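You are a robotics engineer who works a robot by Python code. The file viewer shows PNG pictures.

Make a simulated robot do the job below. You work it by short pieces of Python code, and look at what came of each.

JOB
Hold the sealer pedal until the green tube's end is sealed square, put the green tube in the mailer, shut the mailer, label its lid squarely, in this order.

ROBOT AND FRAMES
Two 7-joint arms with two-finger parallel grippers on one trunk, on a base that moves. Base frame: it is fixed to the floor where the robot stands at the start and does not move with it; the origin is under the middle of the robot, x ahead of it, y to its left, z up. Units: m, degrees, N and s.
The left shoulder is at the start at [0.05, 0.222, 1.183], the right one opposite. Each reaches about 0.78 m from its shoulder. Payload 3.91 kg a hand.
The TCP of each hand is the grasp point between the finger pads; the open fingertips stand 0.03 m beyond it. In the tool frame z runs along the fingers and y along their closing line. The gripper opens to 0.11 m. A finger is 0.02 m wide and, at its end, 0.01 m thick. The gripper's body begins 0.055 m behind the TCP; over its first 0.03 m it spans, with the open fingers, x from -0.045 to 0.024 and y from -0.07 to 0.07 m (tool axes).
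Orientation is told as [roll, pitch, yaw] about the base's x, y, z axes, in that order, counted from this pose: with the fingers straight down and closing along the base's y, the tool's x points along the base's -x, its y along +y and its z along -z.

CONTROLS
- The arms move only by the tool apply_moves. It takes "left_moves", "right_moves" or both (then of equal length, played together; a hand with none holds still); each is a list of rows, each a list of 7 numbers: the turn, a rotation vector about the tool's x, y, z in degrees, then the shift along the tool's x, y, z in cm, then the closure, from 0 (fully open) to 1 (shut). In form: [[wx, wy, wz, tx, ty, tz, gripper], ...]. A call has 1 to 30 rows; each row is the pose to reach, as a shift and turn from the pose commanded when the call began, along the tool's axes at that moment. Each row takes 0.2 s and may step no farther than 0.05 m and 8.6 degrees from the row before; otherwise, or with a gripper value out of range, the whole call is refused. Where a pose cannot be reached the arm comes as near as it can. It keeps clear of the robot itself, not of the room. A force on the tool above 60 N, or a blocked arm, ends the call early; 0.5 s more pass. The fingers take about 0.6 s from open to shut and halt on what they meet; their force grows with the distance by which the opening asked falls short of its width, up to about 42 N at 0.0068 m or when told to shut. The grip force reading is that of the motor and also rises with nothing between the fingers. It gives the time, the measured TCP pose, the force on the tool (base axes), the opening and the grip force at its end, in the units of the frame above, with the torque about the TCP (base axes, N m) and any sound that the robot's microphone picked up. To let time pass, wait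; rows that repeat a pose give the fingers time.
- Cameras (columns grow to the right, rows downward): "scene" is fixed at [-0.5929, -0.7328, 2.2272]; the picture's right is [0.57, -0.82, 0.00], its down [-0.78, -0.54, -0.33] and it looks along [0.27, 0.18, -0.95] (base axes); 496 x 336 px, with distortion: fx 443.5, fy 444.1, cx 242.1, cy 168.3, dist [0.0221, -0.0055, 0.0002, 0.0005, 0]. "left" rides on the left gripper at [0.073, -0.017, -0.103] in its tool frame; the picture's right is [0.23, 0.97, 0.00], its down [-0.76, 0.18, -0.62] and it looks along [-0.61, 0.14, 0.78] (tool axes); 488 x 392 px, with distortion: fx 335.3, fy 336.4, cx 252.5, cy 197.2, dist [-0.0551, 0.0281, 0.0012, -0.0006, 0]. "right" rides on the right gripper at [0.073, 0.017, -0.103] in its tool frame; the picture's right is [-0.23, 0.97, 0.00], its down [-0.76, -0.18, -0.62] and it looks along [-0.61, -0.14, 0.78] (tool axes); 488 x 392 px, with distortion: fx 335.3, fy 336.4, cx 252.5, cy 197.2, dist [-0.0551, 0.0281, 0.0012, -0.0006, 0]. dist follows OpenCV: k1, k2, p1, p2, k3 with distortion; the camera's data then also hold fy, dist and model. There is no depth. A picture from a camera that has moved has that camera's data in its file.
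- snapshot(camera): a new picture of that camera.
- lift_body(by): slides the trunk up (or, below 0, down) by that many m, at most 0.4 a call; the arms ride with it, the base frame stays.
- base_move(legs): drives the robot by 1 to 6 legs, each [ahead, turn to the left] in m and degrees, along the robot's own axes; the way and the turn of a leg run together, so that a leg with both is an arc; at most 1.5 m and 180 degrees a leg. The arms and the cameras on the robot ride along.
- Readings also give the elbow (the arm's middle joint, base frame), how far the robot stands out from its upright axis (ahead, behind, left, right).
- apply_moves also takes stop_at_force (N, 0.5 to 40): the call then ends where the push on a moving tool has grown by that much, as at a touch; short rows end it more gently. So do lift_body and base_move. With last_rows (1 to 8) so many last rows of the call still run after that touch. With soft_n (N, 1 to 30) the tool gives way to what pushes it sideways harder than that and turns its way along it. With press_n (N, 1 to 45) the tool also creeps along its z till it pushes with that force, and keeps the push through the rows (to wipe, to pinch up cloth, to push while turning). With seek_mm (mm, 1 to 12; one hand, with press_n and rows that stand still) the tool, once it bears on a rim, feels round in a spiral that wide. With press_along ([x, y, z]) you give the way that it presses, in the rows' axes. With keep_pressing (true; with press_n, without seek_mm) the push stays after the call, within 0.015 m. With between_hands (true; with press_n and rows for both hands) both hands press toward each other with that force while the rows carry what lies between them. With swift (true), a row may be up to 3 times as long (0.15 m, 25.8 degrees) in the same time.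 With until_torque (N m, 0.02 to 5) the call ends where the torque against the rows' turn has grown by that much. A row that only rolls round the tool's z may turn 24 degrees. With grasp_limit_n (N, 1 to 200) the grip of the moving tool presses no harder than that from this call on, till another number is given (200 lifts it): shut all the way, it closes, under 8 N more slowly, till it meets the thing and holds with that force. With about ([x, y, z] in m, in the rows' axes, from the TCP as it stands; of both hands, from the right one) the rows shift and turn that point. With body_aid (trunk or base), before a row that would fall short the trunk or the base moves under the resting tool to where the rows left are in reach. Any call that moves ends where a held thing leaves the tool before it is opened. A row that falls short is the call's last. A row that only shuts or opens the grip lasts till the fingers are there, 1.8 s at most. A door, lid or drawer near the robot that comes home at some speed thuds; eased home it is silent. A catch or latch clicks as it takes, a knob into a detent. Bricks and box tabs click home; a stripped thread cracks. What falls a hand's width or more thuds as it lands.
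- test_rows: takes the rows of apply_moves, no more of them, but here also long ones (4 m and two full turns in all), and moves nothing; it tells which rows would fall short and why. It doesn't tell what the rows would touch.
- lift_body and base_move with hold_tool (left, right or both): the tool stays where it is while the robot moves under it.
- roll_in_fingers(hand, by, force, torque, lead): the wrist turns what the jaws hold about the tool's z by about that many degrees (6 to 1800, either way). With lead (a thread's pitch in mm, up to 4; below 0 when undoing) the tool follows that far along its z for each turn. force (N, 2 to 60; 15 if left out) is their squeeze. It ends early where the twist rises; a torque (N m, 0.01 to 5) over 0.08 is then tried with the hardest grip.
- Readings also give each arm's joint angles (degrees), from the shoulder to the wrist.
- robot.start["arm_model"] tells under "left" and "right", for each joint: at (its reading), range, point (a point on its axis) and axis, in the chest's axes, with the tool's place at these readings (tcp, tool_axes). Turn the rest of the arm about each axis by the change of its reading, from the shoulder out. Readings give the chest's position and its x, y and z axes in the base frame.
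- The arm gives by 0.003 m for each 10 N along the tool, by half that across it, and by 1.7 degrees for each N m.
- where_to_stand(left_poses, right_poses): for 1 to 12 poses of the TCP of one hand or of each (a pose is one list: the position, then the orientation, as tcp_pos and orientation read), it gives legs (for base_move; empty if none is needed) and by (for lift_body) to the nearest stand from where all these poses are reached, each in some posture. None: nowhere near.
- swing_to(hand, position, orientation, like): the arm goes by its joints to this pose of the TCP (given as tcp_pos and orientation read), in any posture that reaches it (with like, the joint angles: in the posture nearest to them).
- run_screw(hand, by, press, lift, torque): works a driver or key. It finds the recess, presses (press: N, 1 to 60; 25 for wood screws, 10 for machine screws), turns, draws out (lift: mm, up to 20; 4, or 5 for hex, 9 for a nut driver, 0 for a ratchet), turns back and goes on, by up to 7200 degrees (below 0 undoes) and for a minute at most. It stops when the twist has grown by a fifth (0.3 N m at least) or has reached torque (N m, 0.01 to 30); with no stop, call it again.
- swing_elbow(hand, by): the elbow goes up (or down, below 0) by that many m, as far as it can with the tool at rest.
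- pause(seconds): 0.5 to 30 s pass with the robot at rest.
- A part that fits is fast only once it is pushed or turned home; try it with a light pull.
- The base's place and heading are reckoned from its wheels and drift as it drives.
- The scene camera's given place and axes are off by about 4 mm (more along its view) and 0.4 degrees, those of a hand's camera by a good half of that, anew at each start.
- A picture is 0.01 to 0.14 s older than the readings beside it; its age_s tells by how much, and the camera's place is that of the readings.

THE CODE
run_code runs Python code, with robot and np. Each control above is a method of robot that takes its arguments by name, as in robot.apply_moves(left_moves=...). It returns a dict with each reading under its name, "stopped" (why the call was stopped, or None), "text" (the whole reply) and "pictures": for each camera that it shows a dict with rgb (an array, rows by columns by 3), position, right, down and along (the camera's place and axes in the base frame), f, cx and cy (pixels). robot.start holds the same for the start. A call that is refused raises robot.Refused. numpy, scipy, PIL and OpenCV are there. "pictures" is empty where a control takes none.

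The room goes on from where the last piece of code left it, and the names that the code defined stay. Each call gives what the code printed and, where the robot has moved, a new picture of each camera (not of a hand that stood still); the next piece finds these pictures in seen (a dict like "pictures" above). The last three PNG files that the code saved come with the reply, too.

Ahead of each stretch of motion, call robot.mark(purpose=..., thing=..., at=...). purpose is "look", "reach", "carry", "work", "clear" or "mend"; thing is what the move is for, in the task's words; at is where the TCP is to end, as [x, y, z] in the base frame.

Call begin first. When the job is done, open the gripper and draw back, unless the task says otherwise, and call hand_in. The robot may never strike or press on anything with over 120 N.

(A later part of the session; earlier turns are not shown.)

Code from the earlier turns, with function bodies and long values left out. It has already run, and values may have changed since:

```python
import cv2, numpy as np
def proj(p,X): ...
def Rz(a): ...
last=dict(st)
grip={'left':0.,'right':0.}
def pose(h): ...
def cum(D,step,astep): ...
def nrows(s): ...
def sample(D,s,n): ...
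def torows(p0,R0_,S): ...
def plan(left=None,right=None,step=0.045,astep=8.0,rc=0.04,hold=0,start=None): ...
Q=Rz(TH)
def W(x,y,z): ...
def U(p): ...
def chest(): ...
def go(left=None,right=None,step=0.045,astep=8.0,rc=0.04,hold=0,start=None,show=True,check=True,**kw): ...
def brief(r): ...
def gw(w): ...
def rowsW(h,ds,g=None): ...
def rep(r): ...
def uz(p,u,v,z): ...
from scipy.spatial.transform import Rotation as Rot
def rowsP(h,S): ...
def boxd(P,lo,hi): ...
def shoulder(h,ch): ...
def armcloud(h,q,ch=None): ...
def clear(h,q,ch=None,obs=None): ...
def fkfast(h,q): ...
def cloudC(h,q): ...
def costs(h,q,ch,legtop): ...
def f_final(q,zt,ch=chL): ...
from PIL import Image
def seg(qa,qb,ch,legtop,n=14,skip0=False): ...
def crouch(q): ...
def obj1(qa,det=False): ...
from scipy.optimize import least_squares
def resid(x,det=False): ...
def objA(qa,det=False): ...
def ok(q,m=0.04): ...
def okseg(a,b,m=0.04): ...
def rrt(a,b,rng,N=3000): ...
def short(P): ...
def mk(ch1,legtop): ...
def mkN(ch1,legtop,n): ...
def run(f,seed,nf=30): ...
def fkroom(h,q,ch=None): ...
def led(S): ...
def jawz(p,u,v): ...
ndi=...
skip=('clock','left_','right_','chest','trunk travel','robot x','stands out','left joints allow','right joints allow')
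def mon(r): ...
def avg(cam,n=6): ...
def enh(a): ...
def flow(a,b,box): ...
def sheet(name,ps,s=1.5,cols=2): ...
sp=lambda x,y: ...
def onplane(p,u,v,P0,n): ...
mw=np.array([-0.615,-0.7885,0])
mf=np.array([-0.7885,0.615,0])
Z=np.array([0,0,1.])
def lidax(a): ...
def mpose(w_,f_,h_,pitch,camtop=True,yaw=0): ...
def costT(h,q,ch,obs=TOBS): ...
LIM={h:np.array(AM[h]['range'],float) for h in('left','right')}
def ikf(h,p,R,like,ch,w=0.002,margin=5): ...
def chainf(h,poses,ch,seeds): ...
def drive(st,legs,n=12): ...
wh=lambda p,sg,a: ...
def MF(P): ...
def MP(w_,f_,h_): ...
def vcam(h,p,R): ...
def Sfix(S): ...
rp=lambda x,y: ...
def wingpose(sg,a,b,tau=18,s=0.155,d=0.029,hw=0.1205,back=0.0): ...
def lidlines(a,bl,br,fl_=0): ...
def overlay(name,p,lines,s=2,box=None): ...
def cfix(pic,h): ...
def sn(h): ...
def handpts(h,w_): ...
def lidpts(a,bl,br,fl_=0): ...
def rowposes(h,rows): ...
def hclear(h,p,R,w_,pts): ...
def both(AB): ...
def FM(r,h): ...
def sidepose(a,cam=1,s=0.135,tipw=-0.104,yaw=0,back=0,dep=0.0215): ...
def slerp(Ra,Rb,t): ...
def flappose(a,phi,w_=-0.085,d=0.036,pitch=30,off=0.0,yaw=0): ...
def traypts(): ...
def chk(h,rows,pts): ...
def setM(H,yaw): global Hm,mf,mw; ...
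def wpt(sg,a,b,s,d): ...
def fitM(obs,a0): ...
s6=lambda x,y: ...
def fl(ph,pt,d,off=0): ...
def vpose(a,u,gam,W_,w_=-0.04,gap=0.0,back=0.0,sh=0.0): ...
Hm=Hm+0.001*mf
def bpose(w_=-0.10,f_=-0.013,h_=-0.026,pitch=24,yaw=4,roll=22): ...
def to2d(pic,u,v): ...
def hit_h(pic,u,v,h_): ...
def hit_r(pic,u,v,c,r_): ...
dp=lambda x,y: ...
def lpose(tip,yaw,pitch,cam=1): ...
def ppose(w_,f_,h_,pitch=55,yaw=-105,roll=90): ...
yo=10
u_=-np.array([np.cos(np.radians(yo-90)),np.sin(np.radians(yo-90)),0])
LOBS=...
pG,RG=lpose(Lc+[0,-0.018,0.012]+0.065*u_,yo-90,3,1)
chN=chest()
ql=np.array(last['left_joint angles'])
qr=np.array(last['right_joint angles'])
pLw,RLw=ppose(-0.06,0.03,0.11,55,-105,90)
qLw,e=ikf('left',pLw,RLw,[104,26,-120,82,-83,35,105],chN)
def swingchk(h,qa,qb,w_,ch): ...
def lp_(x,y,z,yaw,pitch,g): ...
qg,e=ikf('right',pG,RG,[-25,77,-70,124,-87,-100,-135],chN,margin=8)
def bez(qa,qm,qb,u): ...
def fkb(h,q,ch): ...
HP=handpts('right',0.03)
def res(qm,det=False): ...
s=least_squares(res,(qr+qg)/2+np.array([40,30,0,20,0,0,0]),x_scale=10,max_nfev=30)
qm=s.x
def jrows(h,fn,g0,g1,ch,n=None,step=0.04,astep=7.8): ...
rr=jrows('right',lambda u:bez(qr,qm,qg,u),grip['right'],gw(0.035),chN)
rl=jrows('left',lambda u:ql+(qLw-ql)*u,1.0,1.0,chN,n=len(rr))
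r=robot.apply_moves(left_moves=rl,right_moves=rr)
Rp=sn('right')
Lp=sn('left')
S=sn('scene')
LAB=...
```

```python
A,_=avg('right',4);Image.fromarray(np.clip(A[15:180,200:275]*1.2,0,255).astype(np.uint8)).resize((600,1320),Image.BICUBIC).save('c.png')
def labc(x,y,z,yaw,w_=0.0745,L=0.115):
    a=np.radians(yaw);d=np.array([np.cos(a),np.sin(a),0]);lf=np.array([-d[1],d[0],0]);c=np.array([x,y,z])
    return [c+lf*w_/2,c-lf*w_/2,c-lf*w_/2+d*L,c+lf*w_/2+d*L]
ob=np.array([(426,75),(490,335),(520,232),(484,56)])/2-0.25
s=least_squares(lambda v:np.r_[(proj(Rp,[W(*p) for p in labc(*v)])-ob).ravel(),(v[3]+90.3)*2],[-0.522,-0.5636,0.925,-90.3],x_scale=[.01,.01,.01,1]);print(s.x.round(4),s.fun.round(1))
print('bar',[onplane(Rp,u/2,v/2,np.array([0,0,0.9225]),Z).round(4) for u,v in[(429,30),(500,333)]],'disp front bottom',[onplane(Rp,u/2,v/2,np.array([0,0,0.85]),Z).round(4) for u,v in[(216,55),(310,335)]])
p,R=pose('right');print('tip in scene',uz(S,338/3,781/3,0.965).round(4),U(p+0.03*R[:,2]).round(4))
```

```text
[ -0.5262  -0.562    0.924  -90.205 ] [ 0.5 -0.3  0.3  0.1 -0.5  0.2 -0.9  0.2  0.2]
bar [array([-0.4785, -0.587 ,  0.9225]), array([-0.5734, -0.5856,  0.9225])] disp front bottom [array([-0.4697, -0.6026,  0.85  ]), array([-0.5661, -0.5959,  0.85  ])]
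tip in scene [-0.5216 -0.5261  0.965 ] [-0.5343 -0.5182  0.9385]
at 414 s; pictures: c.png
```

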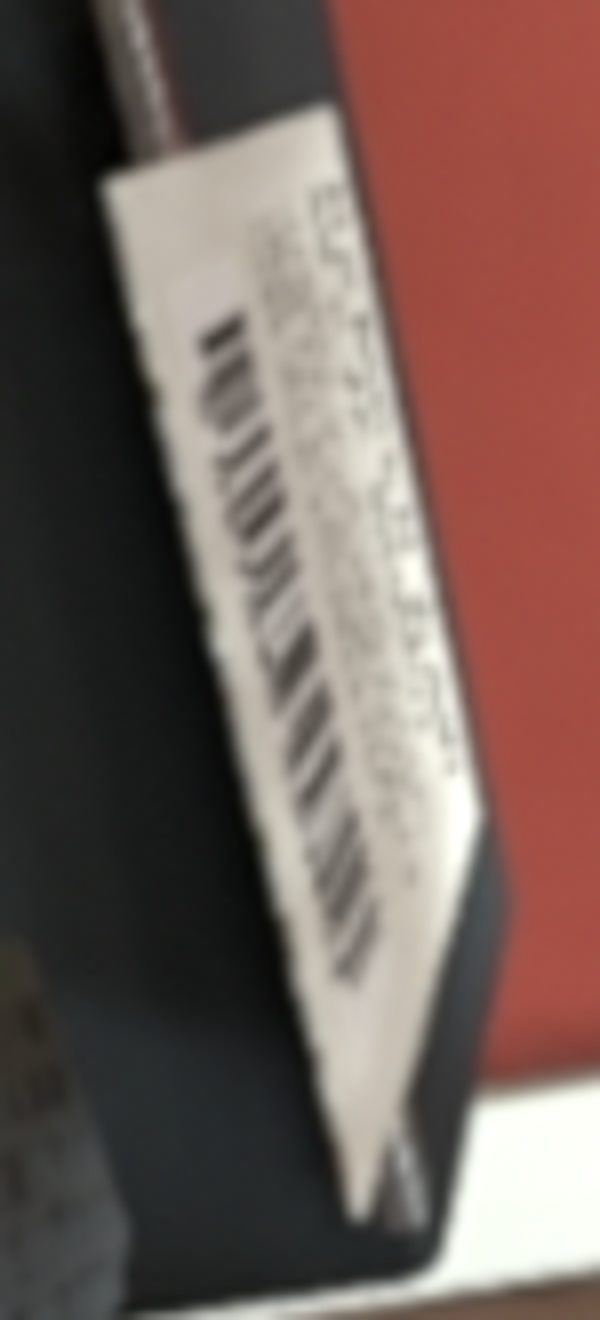

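```python
Lc=np.array([-0.526,-0.562,0.9242]);tipG=Lc+[0,-0.016,0]
S_=[(*lpose(tipG+b*u_+[0,0,dz],yo-90,pt,1),g) for b,dz,pt,g in[(0.045,0.007,2.5,gw(0.032)),(0.03,0.003,2,gw(0.026)),(0.016,0.001,2,gw(0.02)),(0.006,0.0003,2,gw(0.016)),(0,0,2,gw(0.012))]]
rr=rowsP('right',S_);t=robot.test_rows(right_moves=rr)['text'];print(t);assert 'short' not in t
robot.mark(purpose='reach',thing='label',at=[float(v) for v in S_[-1][0]])
r=robot.apply_moves(right_moves=rr);grip['right']=gw(0.012);rep(r);print(r['right_joint angles'])
Rp=sn('right');overlay('r.png',Rp,[labc(*s.x)+labc(*s.x)[:1]],3)
```

```text
every row is in reach
left tip [ 0.03   -0.7045  1.0139] F [-0.1  0.7  0.3] T [ 0.01  0.01 -0.05] w 0.0002
right tip [-0.5256 -0.5769  0.9249] F [-0.2  0.5 -0.1] T [-0.02  0.02  0.03] w 0.0114
t 415.5 None
[-11.9, 78.9, -77.0, 122.1, -79.0, -96.3, -132.4]
at 416 s; pictures: scene, right, r.png
```

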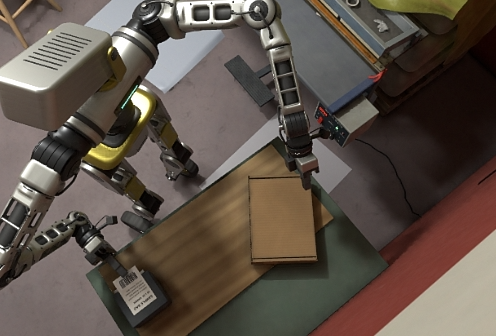

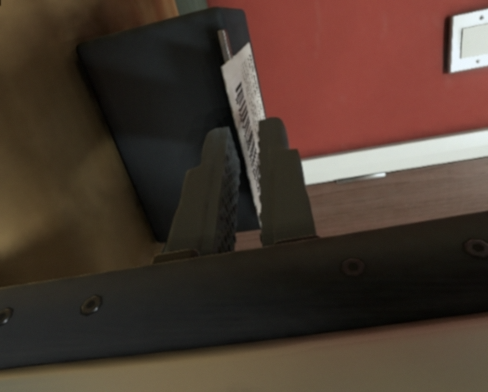

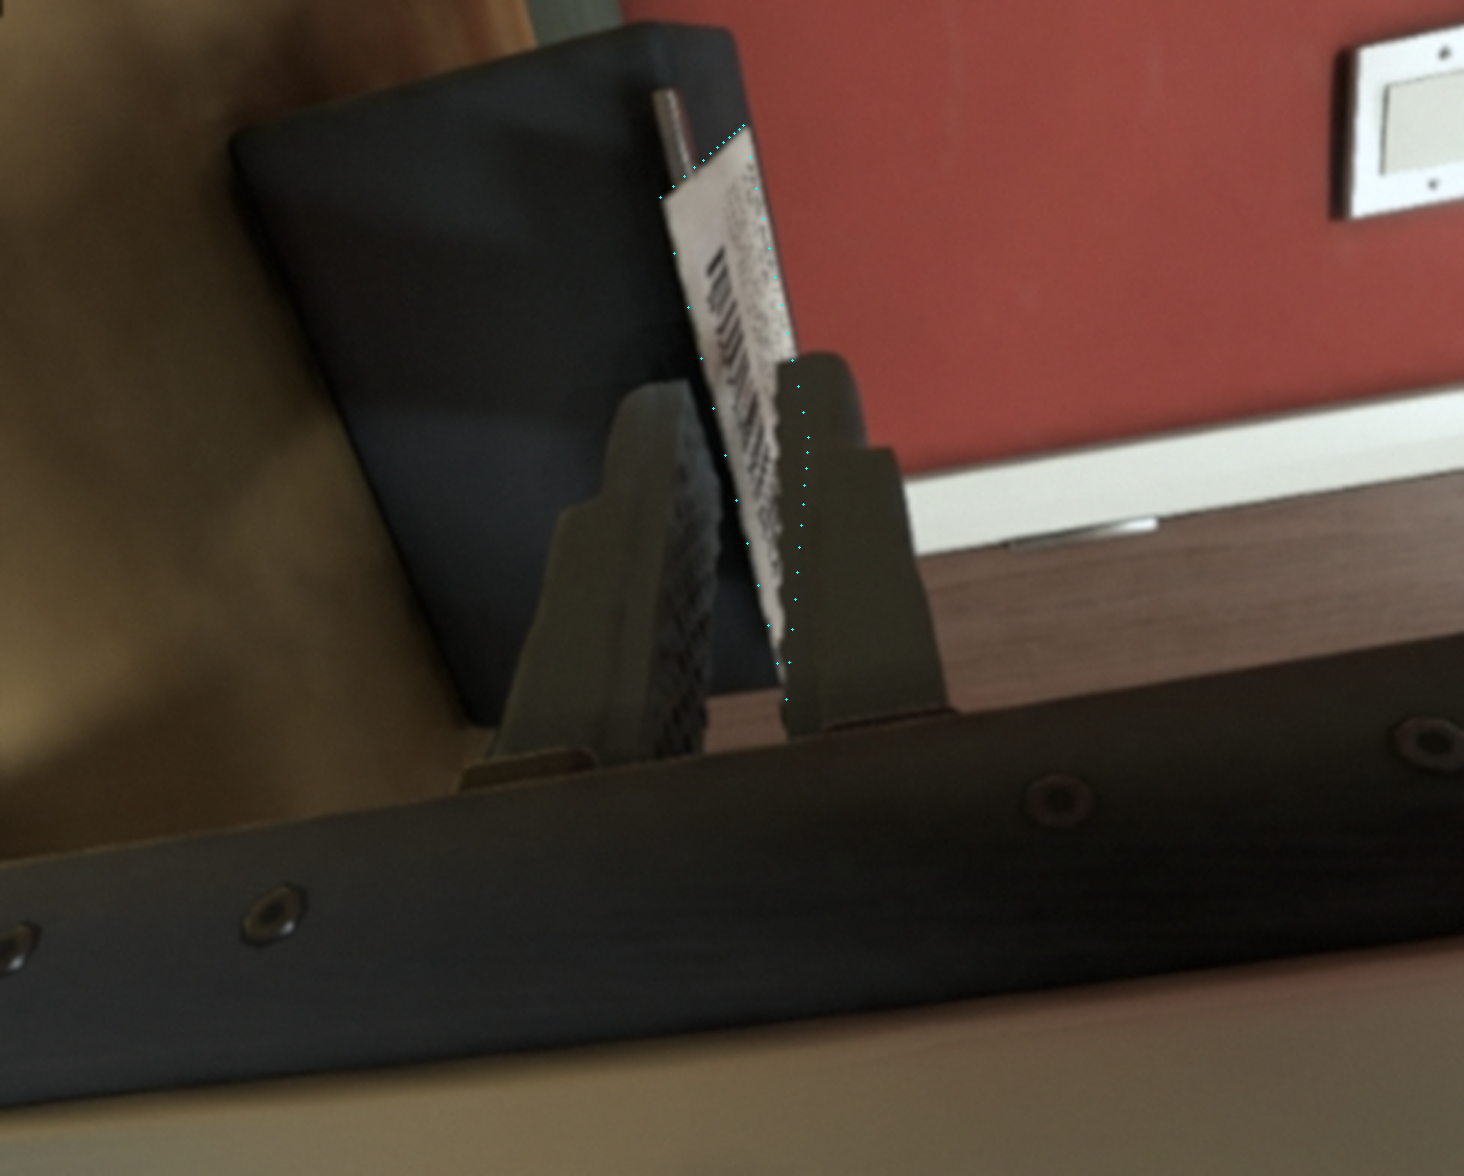

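```python
r=robot.apply_moves(right_moves=[[0,0,0,0,0,0.1,1.0]],grasp_limit_n=25);grip['right']=1.0;rep(r);print(r['right_grasp_force'])
pGrip,RGrip=pose('right')
robot.mark(purpose='carry',thing='label',at=[float(v) for v in W(*MP(0,0.165,0.02))])
r=robot.apply_moves(right_moves=rowsW('right',[(0,0.003,0.001),(0,0.007,0.003),(0,0.012,0.006),(0,0.018,0.011),(0,0.024,0.018)]),stop_at_force=12);rep(r);print([l for l in r['text'].split('\n') if not l.startswith(skip)])
Rp=sn('right');S=sn('scene');Image.fromarray(Rp['rgb']).resize((976,784),Image.LANCZOS).save('r.png');Image.fromarray(S['rgb'][225:336,70:200]).resize((1040,888),Image.BICUBIC).save('s.png')
```

```text
left tip [ 0.0299 -0.7044  1.0138] F [ 0.1 -0.1 -0.5] T [-0.03 -0.01  0.04] w 0.0002
right tip [-0.5261 -0.5775  0.9256] F [-0.4 -0.4  1. ] T [-0.01 -0.11 -0.01] w 0.0001
t 416.3 None
41.3
left tip [ 0.0299 -0.7043  1.0139] F [-0.4 -0.4 -0.3] T [0.   0.   0.01] w 0.0002
right tip [-0.5246 -0.555   0.9415] F [ 0.2 -0.8 -0.9] T [-0.02 -0.03  0.  ] w 0.0
t 418.0 None
['stops so far: 1']
at 418 s; pictures: scene, right, r.png, s.png
```

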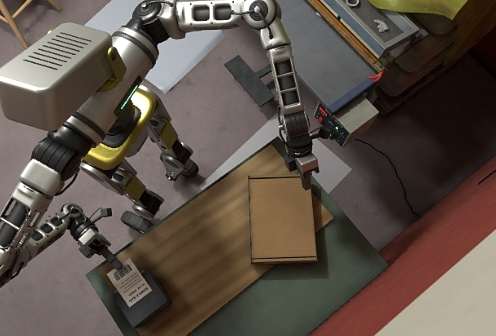

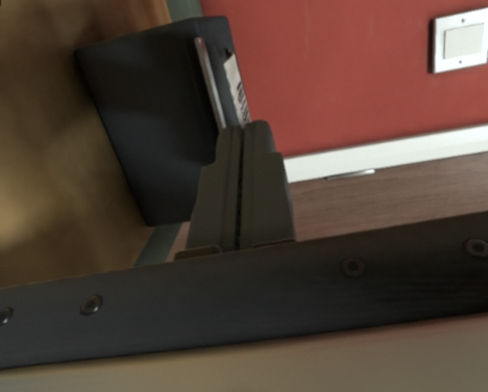

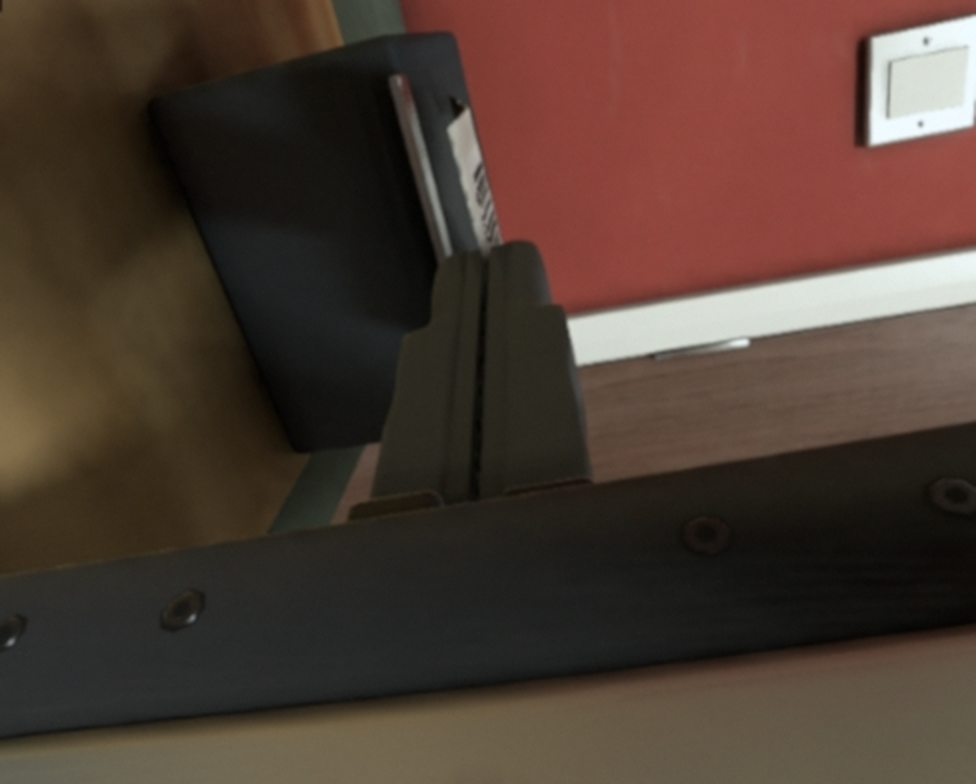

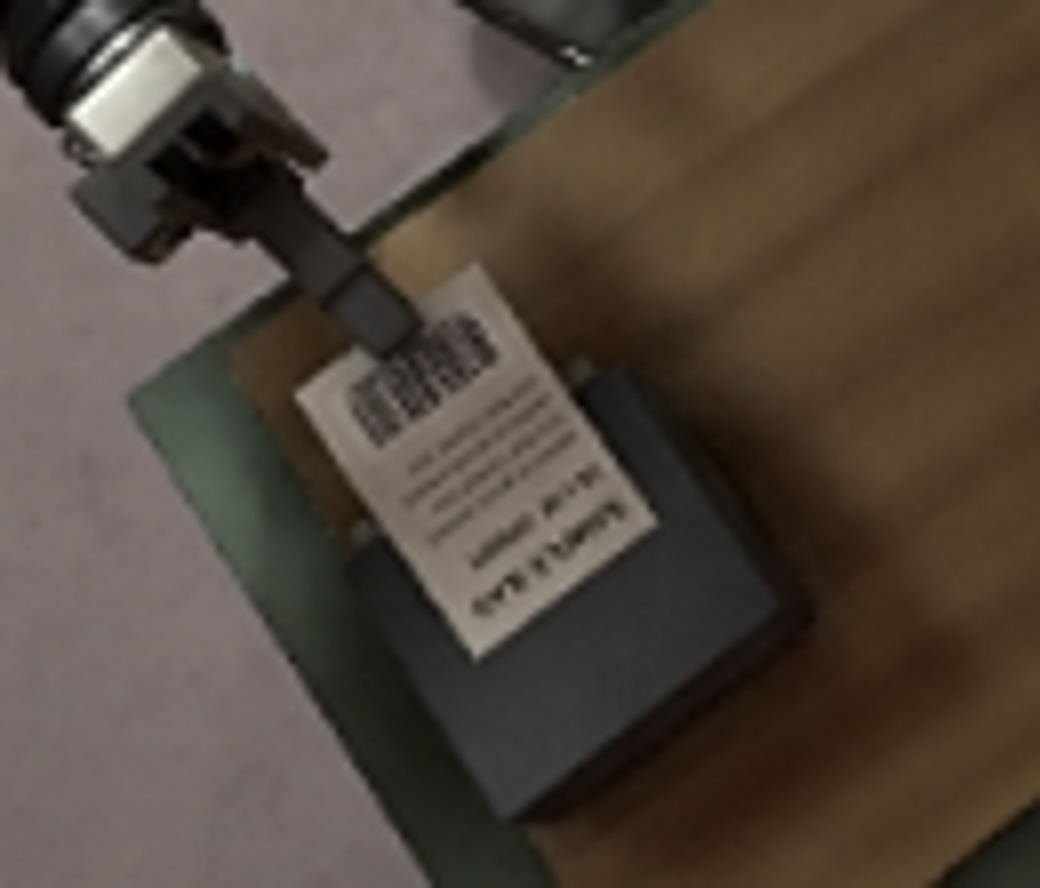

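```python
A,_=avg('right',6);Image.fromarray(np.clip(A[35:130,205:265]*1.6,0,255).astype(np.uint8)).resize((720,1140),Image.BICUBIC).save('c.png')
p,R=pose('right');Ct=[RGrip.T@(W(*c_)-pGrip) for c_ in labc(*s.x)];print(np.round(Ct,4))
Cn=[U(p+R@c_) for c_ in Ct];print(np.round(Cn,4))
print([proj(Rp,W(*(Cn[0]+(Cn[3]-Cn[0])*k+[0,0,dz])))[0].round(1).tolist() for k,dz in[(0,0),(.25,0),(.5,0),(.75,0),(1,0),(1,-.005),(1,-.01),(1,-.015)]])
s8=lambda x,y:(70+x/8-0.5,225+y/8-0.5)
print([uz(S,*s8(*xy),z).round(4) for xy,z in[((476,262),.942),((295,390),.942),((477,662),.93),((660,522),.93)]])
```

```text
[[ 0.0392 -0.0018  0.0213]
 [-0.0341 -0.0023  0.0082]
 [-0.0543  0.0017  0.1214]
 [ 0.019   0.0021  0.1344]]
[[-0.4875 -0.5397  0.9399]
 [-0.562  -0.5394  0.9401]
 [-0.5624 -0.6544  0.9399]
 [-0.4879 -0.6547  0.9398]]
[[222.2, 63.5], [232.2, 54.7], [239.2, 48.5], [244.4, 43.8], [248.5, 40.3], [241.2, 42.0], [234.1, 43.7], [226.9, 45.4]]
[array([-0.4835, -0.5408,  0.942 ]), array([-0.5582, -0.5395,  0.942 ]), array([-0.559 , -0.6538,  0.93  ]), array([-0.4827, -0.6536,  0.93  ])]
at 418 s; pictures: c.png
```

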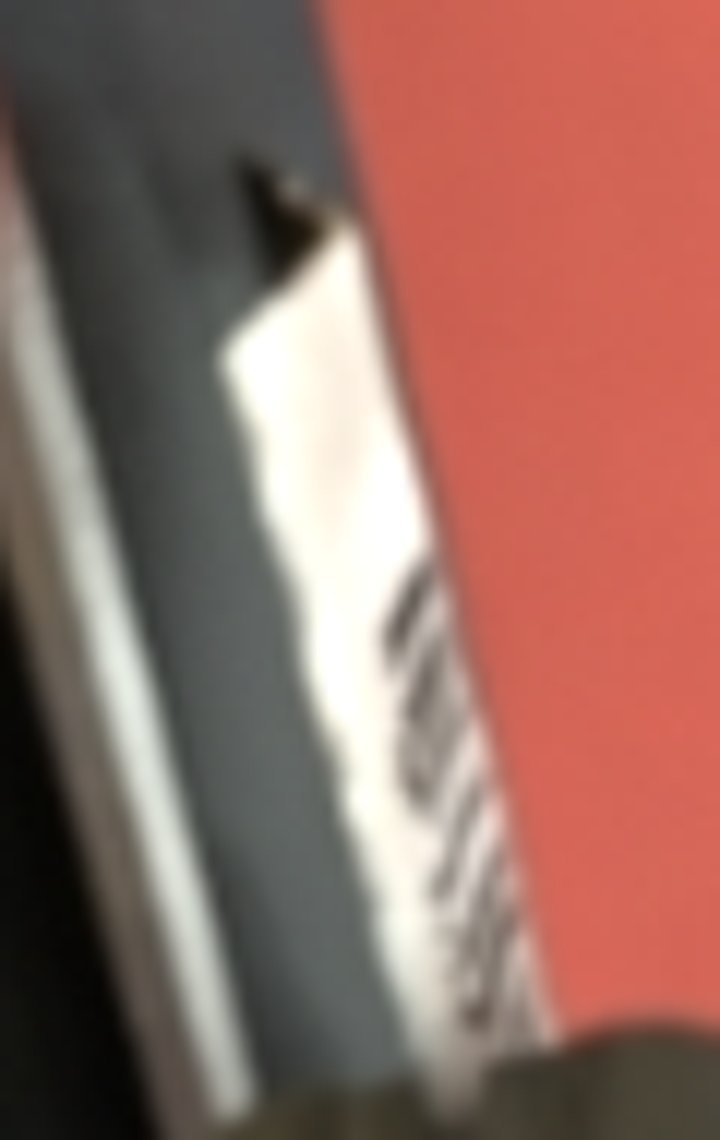

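```python
rr=rowsW('right',[(0.001,-0.001,0.012),(0.004,-0.004,0.026),(0.012,-0.01,0.038),(0.024,-0.016,0.046)]);t=robot.test_rows(right_moves=rr)['text'];print(t);assert 'short' not in t
r=robot.apply_moves(right_moves=rr);rep(r);print(r['right_joint angles'])
Rp=sn('right');A,S=avg('scene',6);S=Sfix(S);Lp=sn('left')
Image.fromarray(Rp['rgb'][0:160,150:300]).resize((900,960),Image.BICUBIC).save('r.png')
Image.fromarray(np.clip(A[165:275,238:328]*1.3,0,255).astype(np.uint8)).resize((900,1100),Image.BICUBIC).save('s.png')
p,R=pose('right');Cn=[U(p+R@c_) for c_ in Ct];print([proj(Rp,W(*(Cn[0]+(Cn[3]-Cn[0])*k+[0,0,dz])))[0].round(1).tolist() for k,dz in[(0,0),(1,0),(.98,-.02),(.95,-.03),(.9,-.04),(.85,-.05)]])
```

```text
every row is in reach
left tip [ 0.0299 -0.7044  1.0138] F [0.3 0.5 0.1] T [ 0.02  0.02 -0.01] w 0.0002
right tip [-0.5009 -0.57    0.9894] F [ 0.   0.6 -0.8] T [ 0.03 -0.01  0.04] w 0.0
t 419.2 None
[-12.4, 85.4, -76.1, 137.4, -78.7, -98.7, -141.2]
[[221.1, 63.7], [248.2, 40.1], [218.7, 47.3], [203.5, 51.3], [187.1, 55.7], [170.4, 60.3]]
at 419 s; pictures: scene, right, r.png, s.png
```

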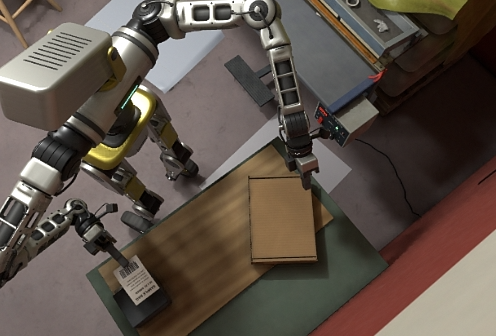

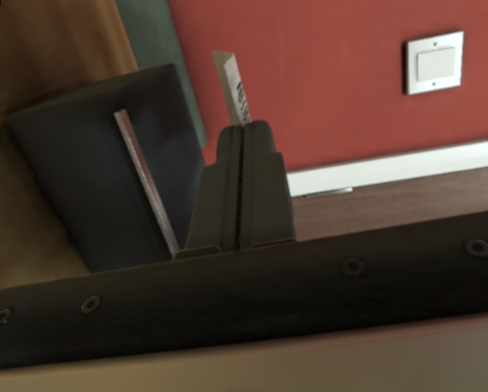

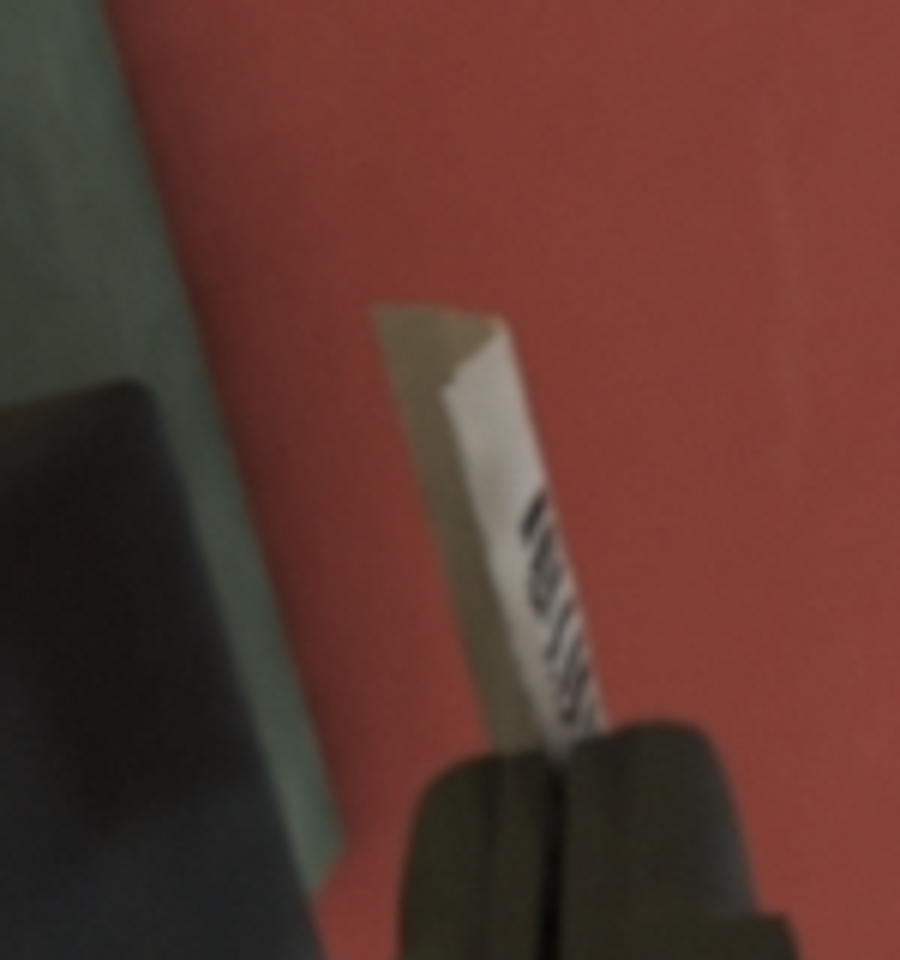

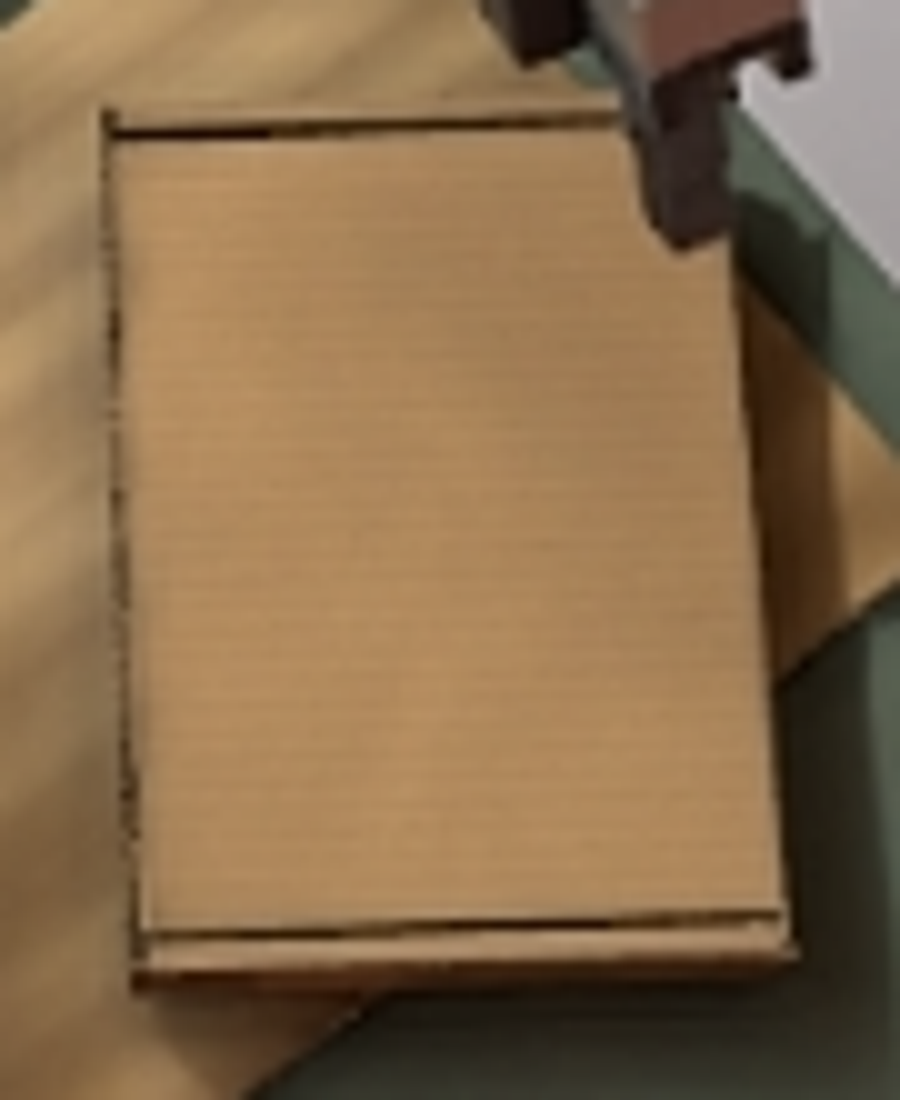

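```python
s10=lambda x,y:(238+x/10-0.5,165+y/10-0.5);Z0=0.903
Pn=[uz(S,*s10(*xy),Z0) for xy in[(115,134),(620,119),(150,936),(782,914),(106,112),(137,975),(730,240),(786,912)]]
ang=lambda a,b:np.degrees(np.arctan2(*(b-a)[[1,0]]))
ys_=[ang(Pn[1],Pn[0]),ang(Pn[3],Pn[2]),(ang(Pn[4],Pn[5])-90)%360,(ang(Pn[6],Pn[7])-90)%360];print(np.round(ys_,2))
yM=float(np.mean(ys_));setM(Hm,yM)
wmid=np.mean([p@mw for p in Pn[:4]]);fb=np.mean([p@mf for p in Pn[6:]]);ff_=np.mean([p@mf for p in Pn[4:6]]);print('depth',ff_-fb)
Hn=wmid*mw+(fb+0.001)*mf+np.array([-0.003,-0.003,0.904]);print(Hn,Hm);setM(Hn,yM)
Lp=sn('left');overlay('l.png',Lp,lidlines(0,90,90,90)[3:])
# tool pose from the label's pose: near-edge midpoint on the lid frame, pitch about the label's cross axis
c_mid=(Ct[0]+Ct[1])/2
Rl0=Q@np.column_stack([[np.cos(np.radians(-90.2)),np.sin(np.radians(-90.2)),0],[-np.sin(np.radians(-90.2)),np.cos(np.radians(-90.2)),0],[0,0,1]]);Rrel=Rl0.T@RGrip
def labpose(f_,h_,pitch,w_=0.0,dyaw=0.0):
    Rl=Q@Rz(yM-180+dyaw)@Rot.from_rotvec([0,np.radians(pitch),0]).as_matrix();R=Rl@Rrel
    return W(*MP(w_,f_,h_))-R@c_mid,R
chN=chest();qr=np.array(last['right_joint angles']);q=qr
pH_,RH_=labpose(0.150,0.062,4);p,R=pose('right')
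RW=[(W(-0.42,-0.585,0.985),slerp(R,RH_,0.3),1.0),(W(-0.28,-0.61,0.985),slerp(R,RH_,0.8),1.0),(pH_,RH_,1.0)]
rows=plan(right=RW,step=0.035);print(len(rows['right_moves']),robot.test_rows(**rows)['text'])
for p_,R_,w_ in rowposes('right',rows['right_moves'])[::2]+[(*labpose(0.148,0.02,4),0)]:
    q,e=ikf('right',p_,R_,q,chN);print(q.round(0),round(e,1),round(float(min(boxd((p_+handpts('right',w_)@R_.T)@Q,lo,hi).min() for lo,hi in LOBS[:2])),3),U(p_+R_@Ct[2]).round(2))
```

```text
[144.21 144.44 144.13 144.08]
depth 0.19224066019176733
[ 0.0204 -0.7666  0.904 ] [ 0.0155 -0.7685  0.904 ]
14 every row is in reach
[ -11.   85.  -75.  138.  -79.  -96. -142.] 0.0 0.054 [-0.52 -0.68  0.99]
[  -5.   83.  -71.  136.  -76.  -80. -145.] 0.0 0.045 [-0.44 -0.71  0.98]
[   3.   79.  -68.  134.  -74.  -62. -148.] 0.0 0.024 [-0.35 -0.72  0.98]
[  12.   72.  -66.  130.  -70.  -43. -151.] 0.0 0.047 [-0.25 -0.73  0.98]
[  22.   62.  -67.  123.  -63.  -31. -157.] 0.0 0.067 [-0.17 -0.74  0.97]
[  33.   51.  -71.  112.  -55.  -25. -163.] 0.0 0.061 [-0.1  -0.76  0.96]
[  39.   42.  -72.  101.  -53.  -19. -164.] 0.0 0.056 [-0.04 -0.77  0.96]
[  33.   36.  -68.   91.  -75.  -14. -147.] 0.0 0.013 [-0.03 -0.78  0.92]
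at 419 s; pictures: scene, l.png
```

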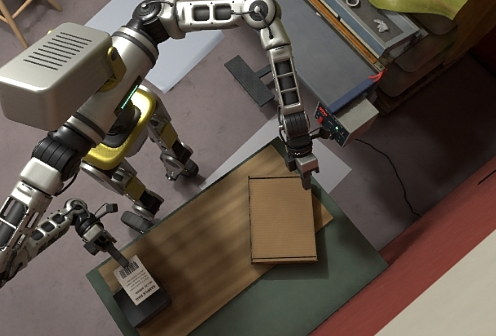

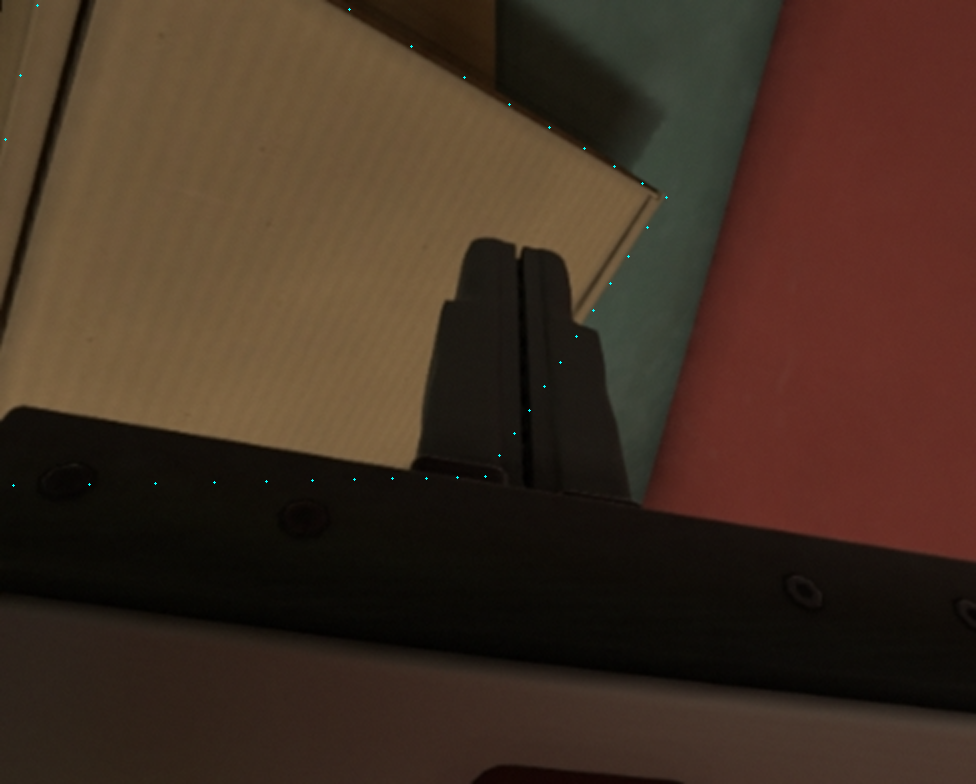

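```python
pH_,RH_=labpose(0.155,0.062,4)
RW=[(W(-0.42,-0.58,0.99),slerp(R,RH_,0.3),1.0),(W(-0.28,-0.61,0.988),slerp(R,RH_,0.8),1.0),(pH_,RH_,1.0)]
r=go(right=RW,step=0.035)
Rp=sn('right');A,S=avg('scene',6);S=Sfix(S);Lp=sn('left')
p,R=pose('right');Cn=[U(p+R@c_) for c_ in Ct];Cd=Cn[:2]+[c_+[0,0,-0.024]+0.004*mf for c_ in Cn[2:]]
overlay('l.png',Lp,lidlines(0,90,90,90)[3:]+[Cd+Cd[:1]]);Image.fromarray(np.clip(A[165:275,218:328]*1.1,0,255).astype(np.uint8)).resize((1100,1100),Image.BICUBIC).save('s.png')
```

```text
t 422.5 stopped: None
left U [ 0.0341 -0.6879  1.0385] ori [ 34.8   0.3 165. ] F [ 0.3 -0.9 -0.4] w 0.0002 g 0.1 q [107.9, 23.9, -126.4, 81.3, -76.1, 31.0, 103.4]
right U [-0.1168 -0.6703  0.9692] ori [  83.8    0.6 -115.8] F [-0.4 -0.1  0.1] w 0.0 g 42.1 q [45.0, 41.5, -79.5, 100.0, -55.4, -21.3, -157.1]
   stops so far: 1
at 422 s; pictures: scene, right, l.png, s.png
```

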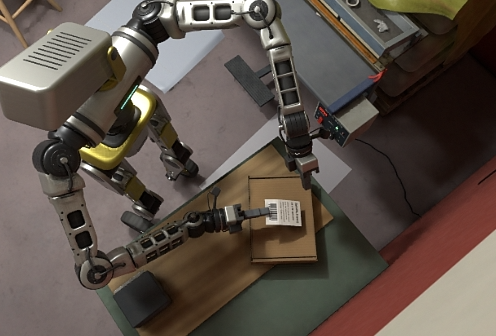

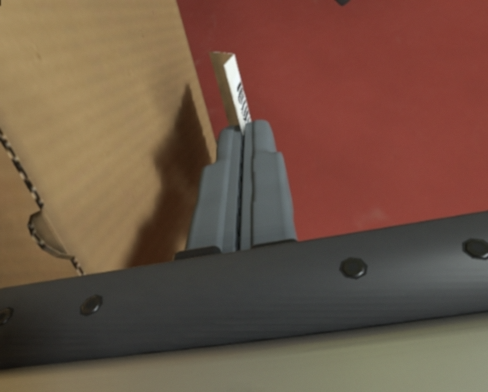

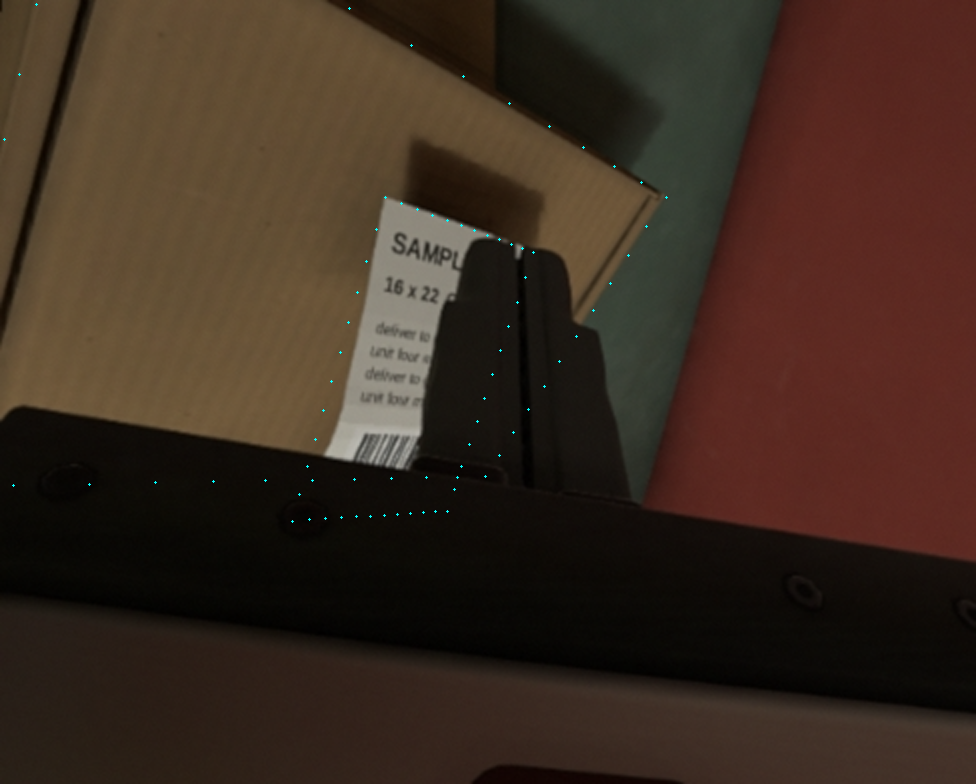

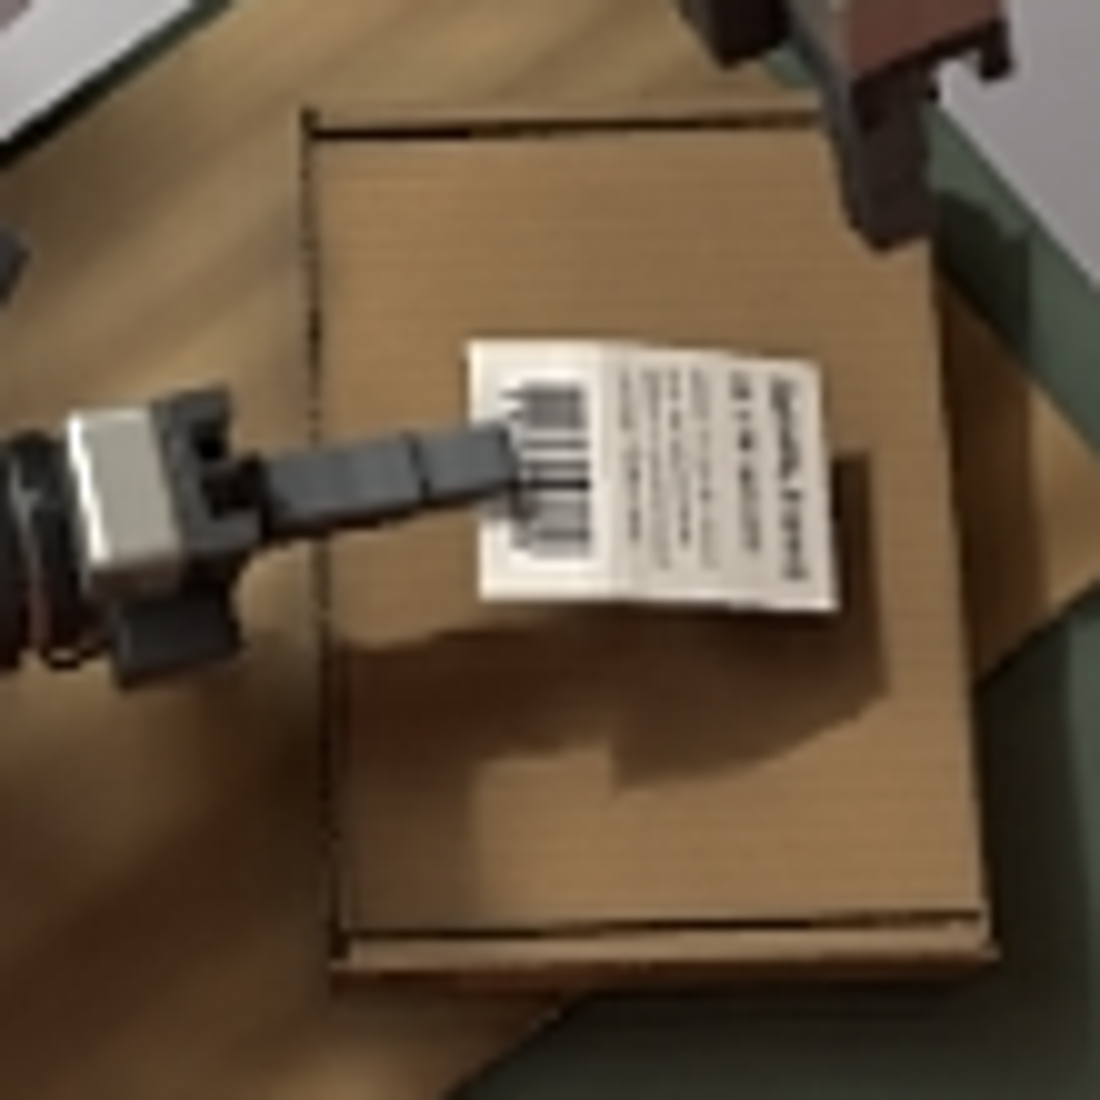

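```python
def edgefit(img,pa,pb,n=24,half=2.5):
    g=img.astype(float)[...,2];pa=np.array(pa);pb=np.array(pb);d=(pb-pa)/np.linalg.norm(pb-pa);nn=np.array([-d[1],d[0]]);o=[]
    for t in np.linspace(0.08,0.92,n):
        c=pa+(pb-pa)*t;ss=np.linspace(-half,half,41);v=ndi.map_coordinates(g,[c[1]+ss*nn[1],c[0]+ss*nn[0]],order=3);dv=np.abs(np.gradient(v))**3;o.append(c+nn*(ss*dv).sum()/dv.sum())
    return np.array(o)
def linedir(pic,pts,z):
    P=np.array([uz(pic,u,v,z) for u,v in pts])[:,:2];keep=np.ones(len(P),bool)
    for _ in range(3):
        c=P[keep].mean(0);d=np.linalg.svd(P[keep]-c)[2][0];e=np.abs((P-c)@np.array([-d[1],d[0]]));keep=e<max(2*np.median(e),1e-4)
    return (np.degrees(np.arctan2(d[1],d[0]))-yM+45)%90-45,MF([*c,z])
t10=lambda x,y:(218+x/10-0.5,165+y/10-0.5)
print('far edge',linedir(S,edgefit(A,t10(818,362),t10(838,611)),0.934))
print('near edge',linedir(S,np.vstack([edgefit(A,t10(468,342),t10(472,420),8),edgefit(A,t10(477,520),t10(481,598),8)]),0.966))
AL,_=avg('left',4)
print('far edge L',linedir(Lp,edgefit(AL,(385/2,197/2),(468/2,231/2),half=4),0.934),'back edge L',linedir(Lp,edgefit(AL,(335/2,3/2),(650/2,190/2),half=2),0.904))
```

```text
far edge (np.float64(0.21767620180327185), array([-0.0015,  0.0403,  0.03  ]))
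near edge (np.float64(0.02380027232811699), array([-0.0058,  0.1468,  0.062 ]))
far edge L (np.float64(0.6571459858623712), array([-0.0236,  0.0422,  0.03  ])) back edge L (np.float64(0.06797650877865635), array([0.0068, 0.0011, 0.    ]))
at 422 s; pictures: none, as the robot has not moved
```

```python
RS=[(*labpose(f_,h_,4,dyaw=-0.2),1.0) for f_,h_ in[(0.154,0.054),(0.1525,0.045),(0.1515,0.037),(0.1515,0.031),(0.1528,0.026),(0.154,0.022),(0.155,0.019)]]
def dab(w_,f_,h_,pitch=58,yaw=-105):
    p_,R_=ppose(w_,f_,h_,pitch,yaw,90);cs=[R_@np.array([0,y,0]) for y in(-0.008,0.008)];c_=min(cs,key=lambda v:v[2]);return p_-c_,R_
pl,Rl=pose('left');pD,RD=dab(0,0.058,0.028)
LS=[(pl+(pD-pl)*np.array([t,t,t**2]),slerp(Rl,RD,t),1.0) for t in(0.12,0.3,0.5,0.68,0.83,0.94,1)]
rows=dict(left_moves=rowsP('left',LS),right_moves=rowsP('right',RS));t=robot.test_rows(**rows)['text'];print(t);assert 'short' not in t
robot.mark(purpose='carry',thing='label',at=[float(v) for v in RS[-1][0]])
r=robot.apply_moves(**rows);rep(r);print(FM(r,'right'),[l for l in r['text'].split('\n') if not l.startswith(skip)])
Rp=sn('right');A,S=avg('scene',6);S=Sfix(S);Lp=sn('left')
Image.fromarray(Lp['rgb']).resize((976,784),Image.LANCZOS).save('l.png');Image.fromarray(Rp['rgb']).resize((976,784),Image.LANCZOS).save('r.png');Image.fromarray(np.clip(A[165:275,218:328]*1.1,0,255).astype(np.uint8)).resize((1100,1100),Image.BICUBIC).save('s.png')
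```

```text
every row is in reach
left tip [-0.0295 -0.7382  0.9367] F [0.1 0.3 0.3] T [ 0.01  0.03 -0.01] w 0.0002
right tip [-0.0942 -0.6851  0.9233] F [-1.3 -0.2 -0.3] T [-0.04 -0.01  0.01] w 0.0
t 424.5 None
[ 0.9  0.9 -0.3] ['stops so far: 1']
at 424 s; pictures: scene, right, left, l.png, r.png, s.png
```

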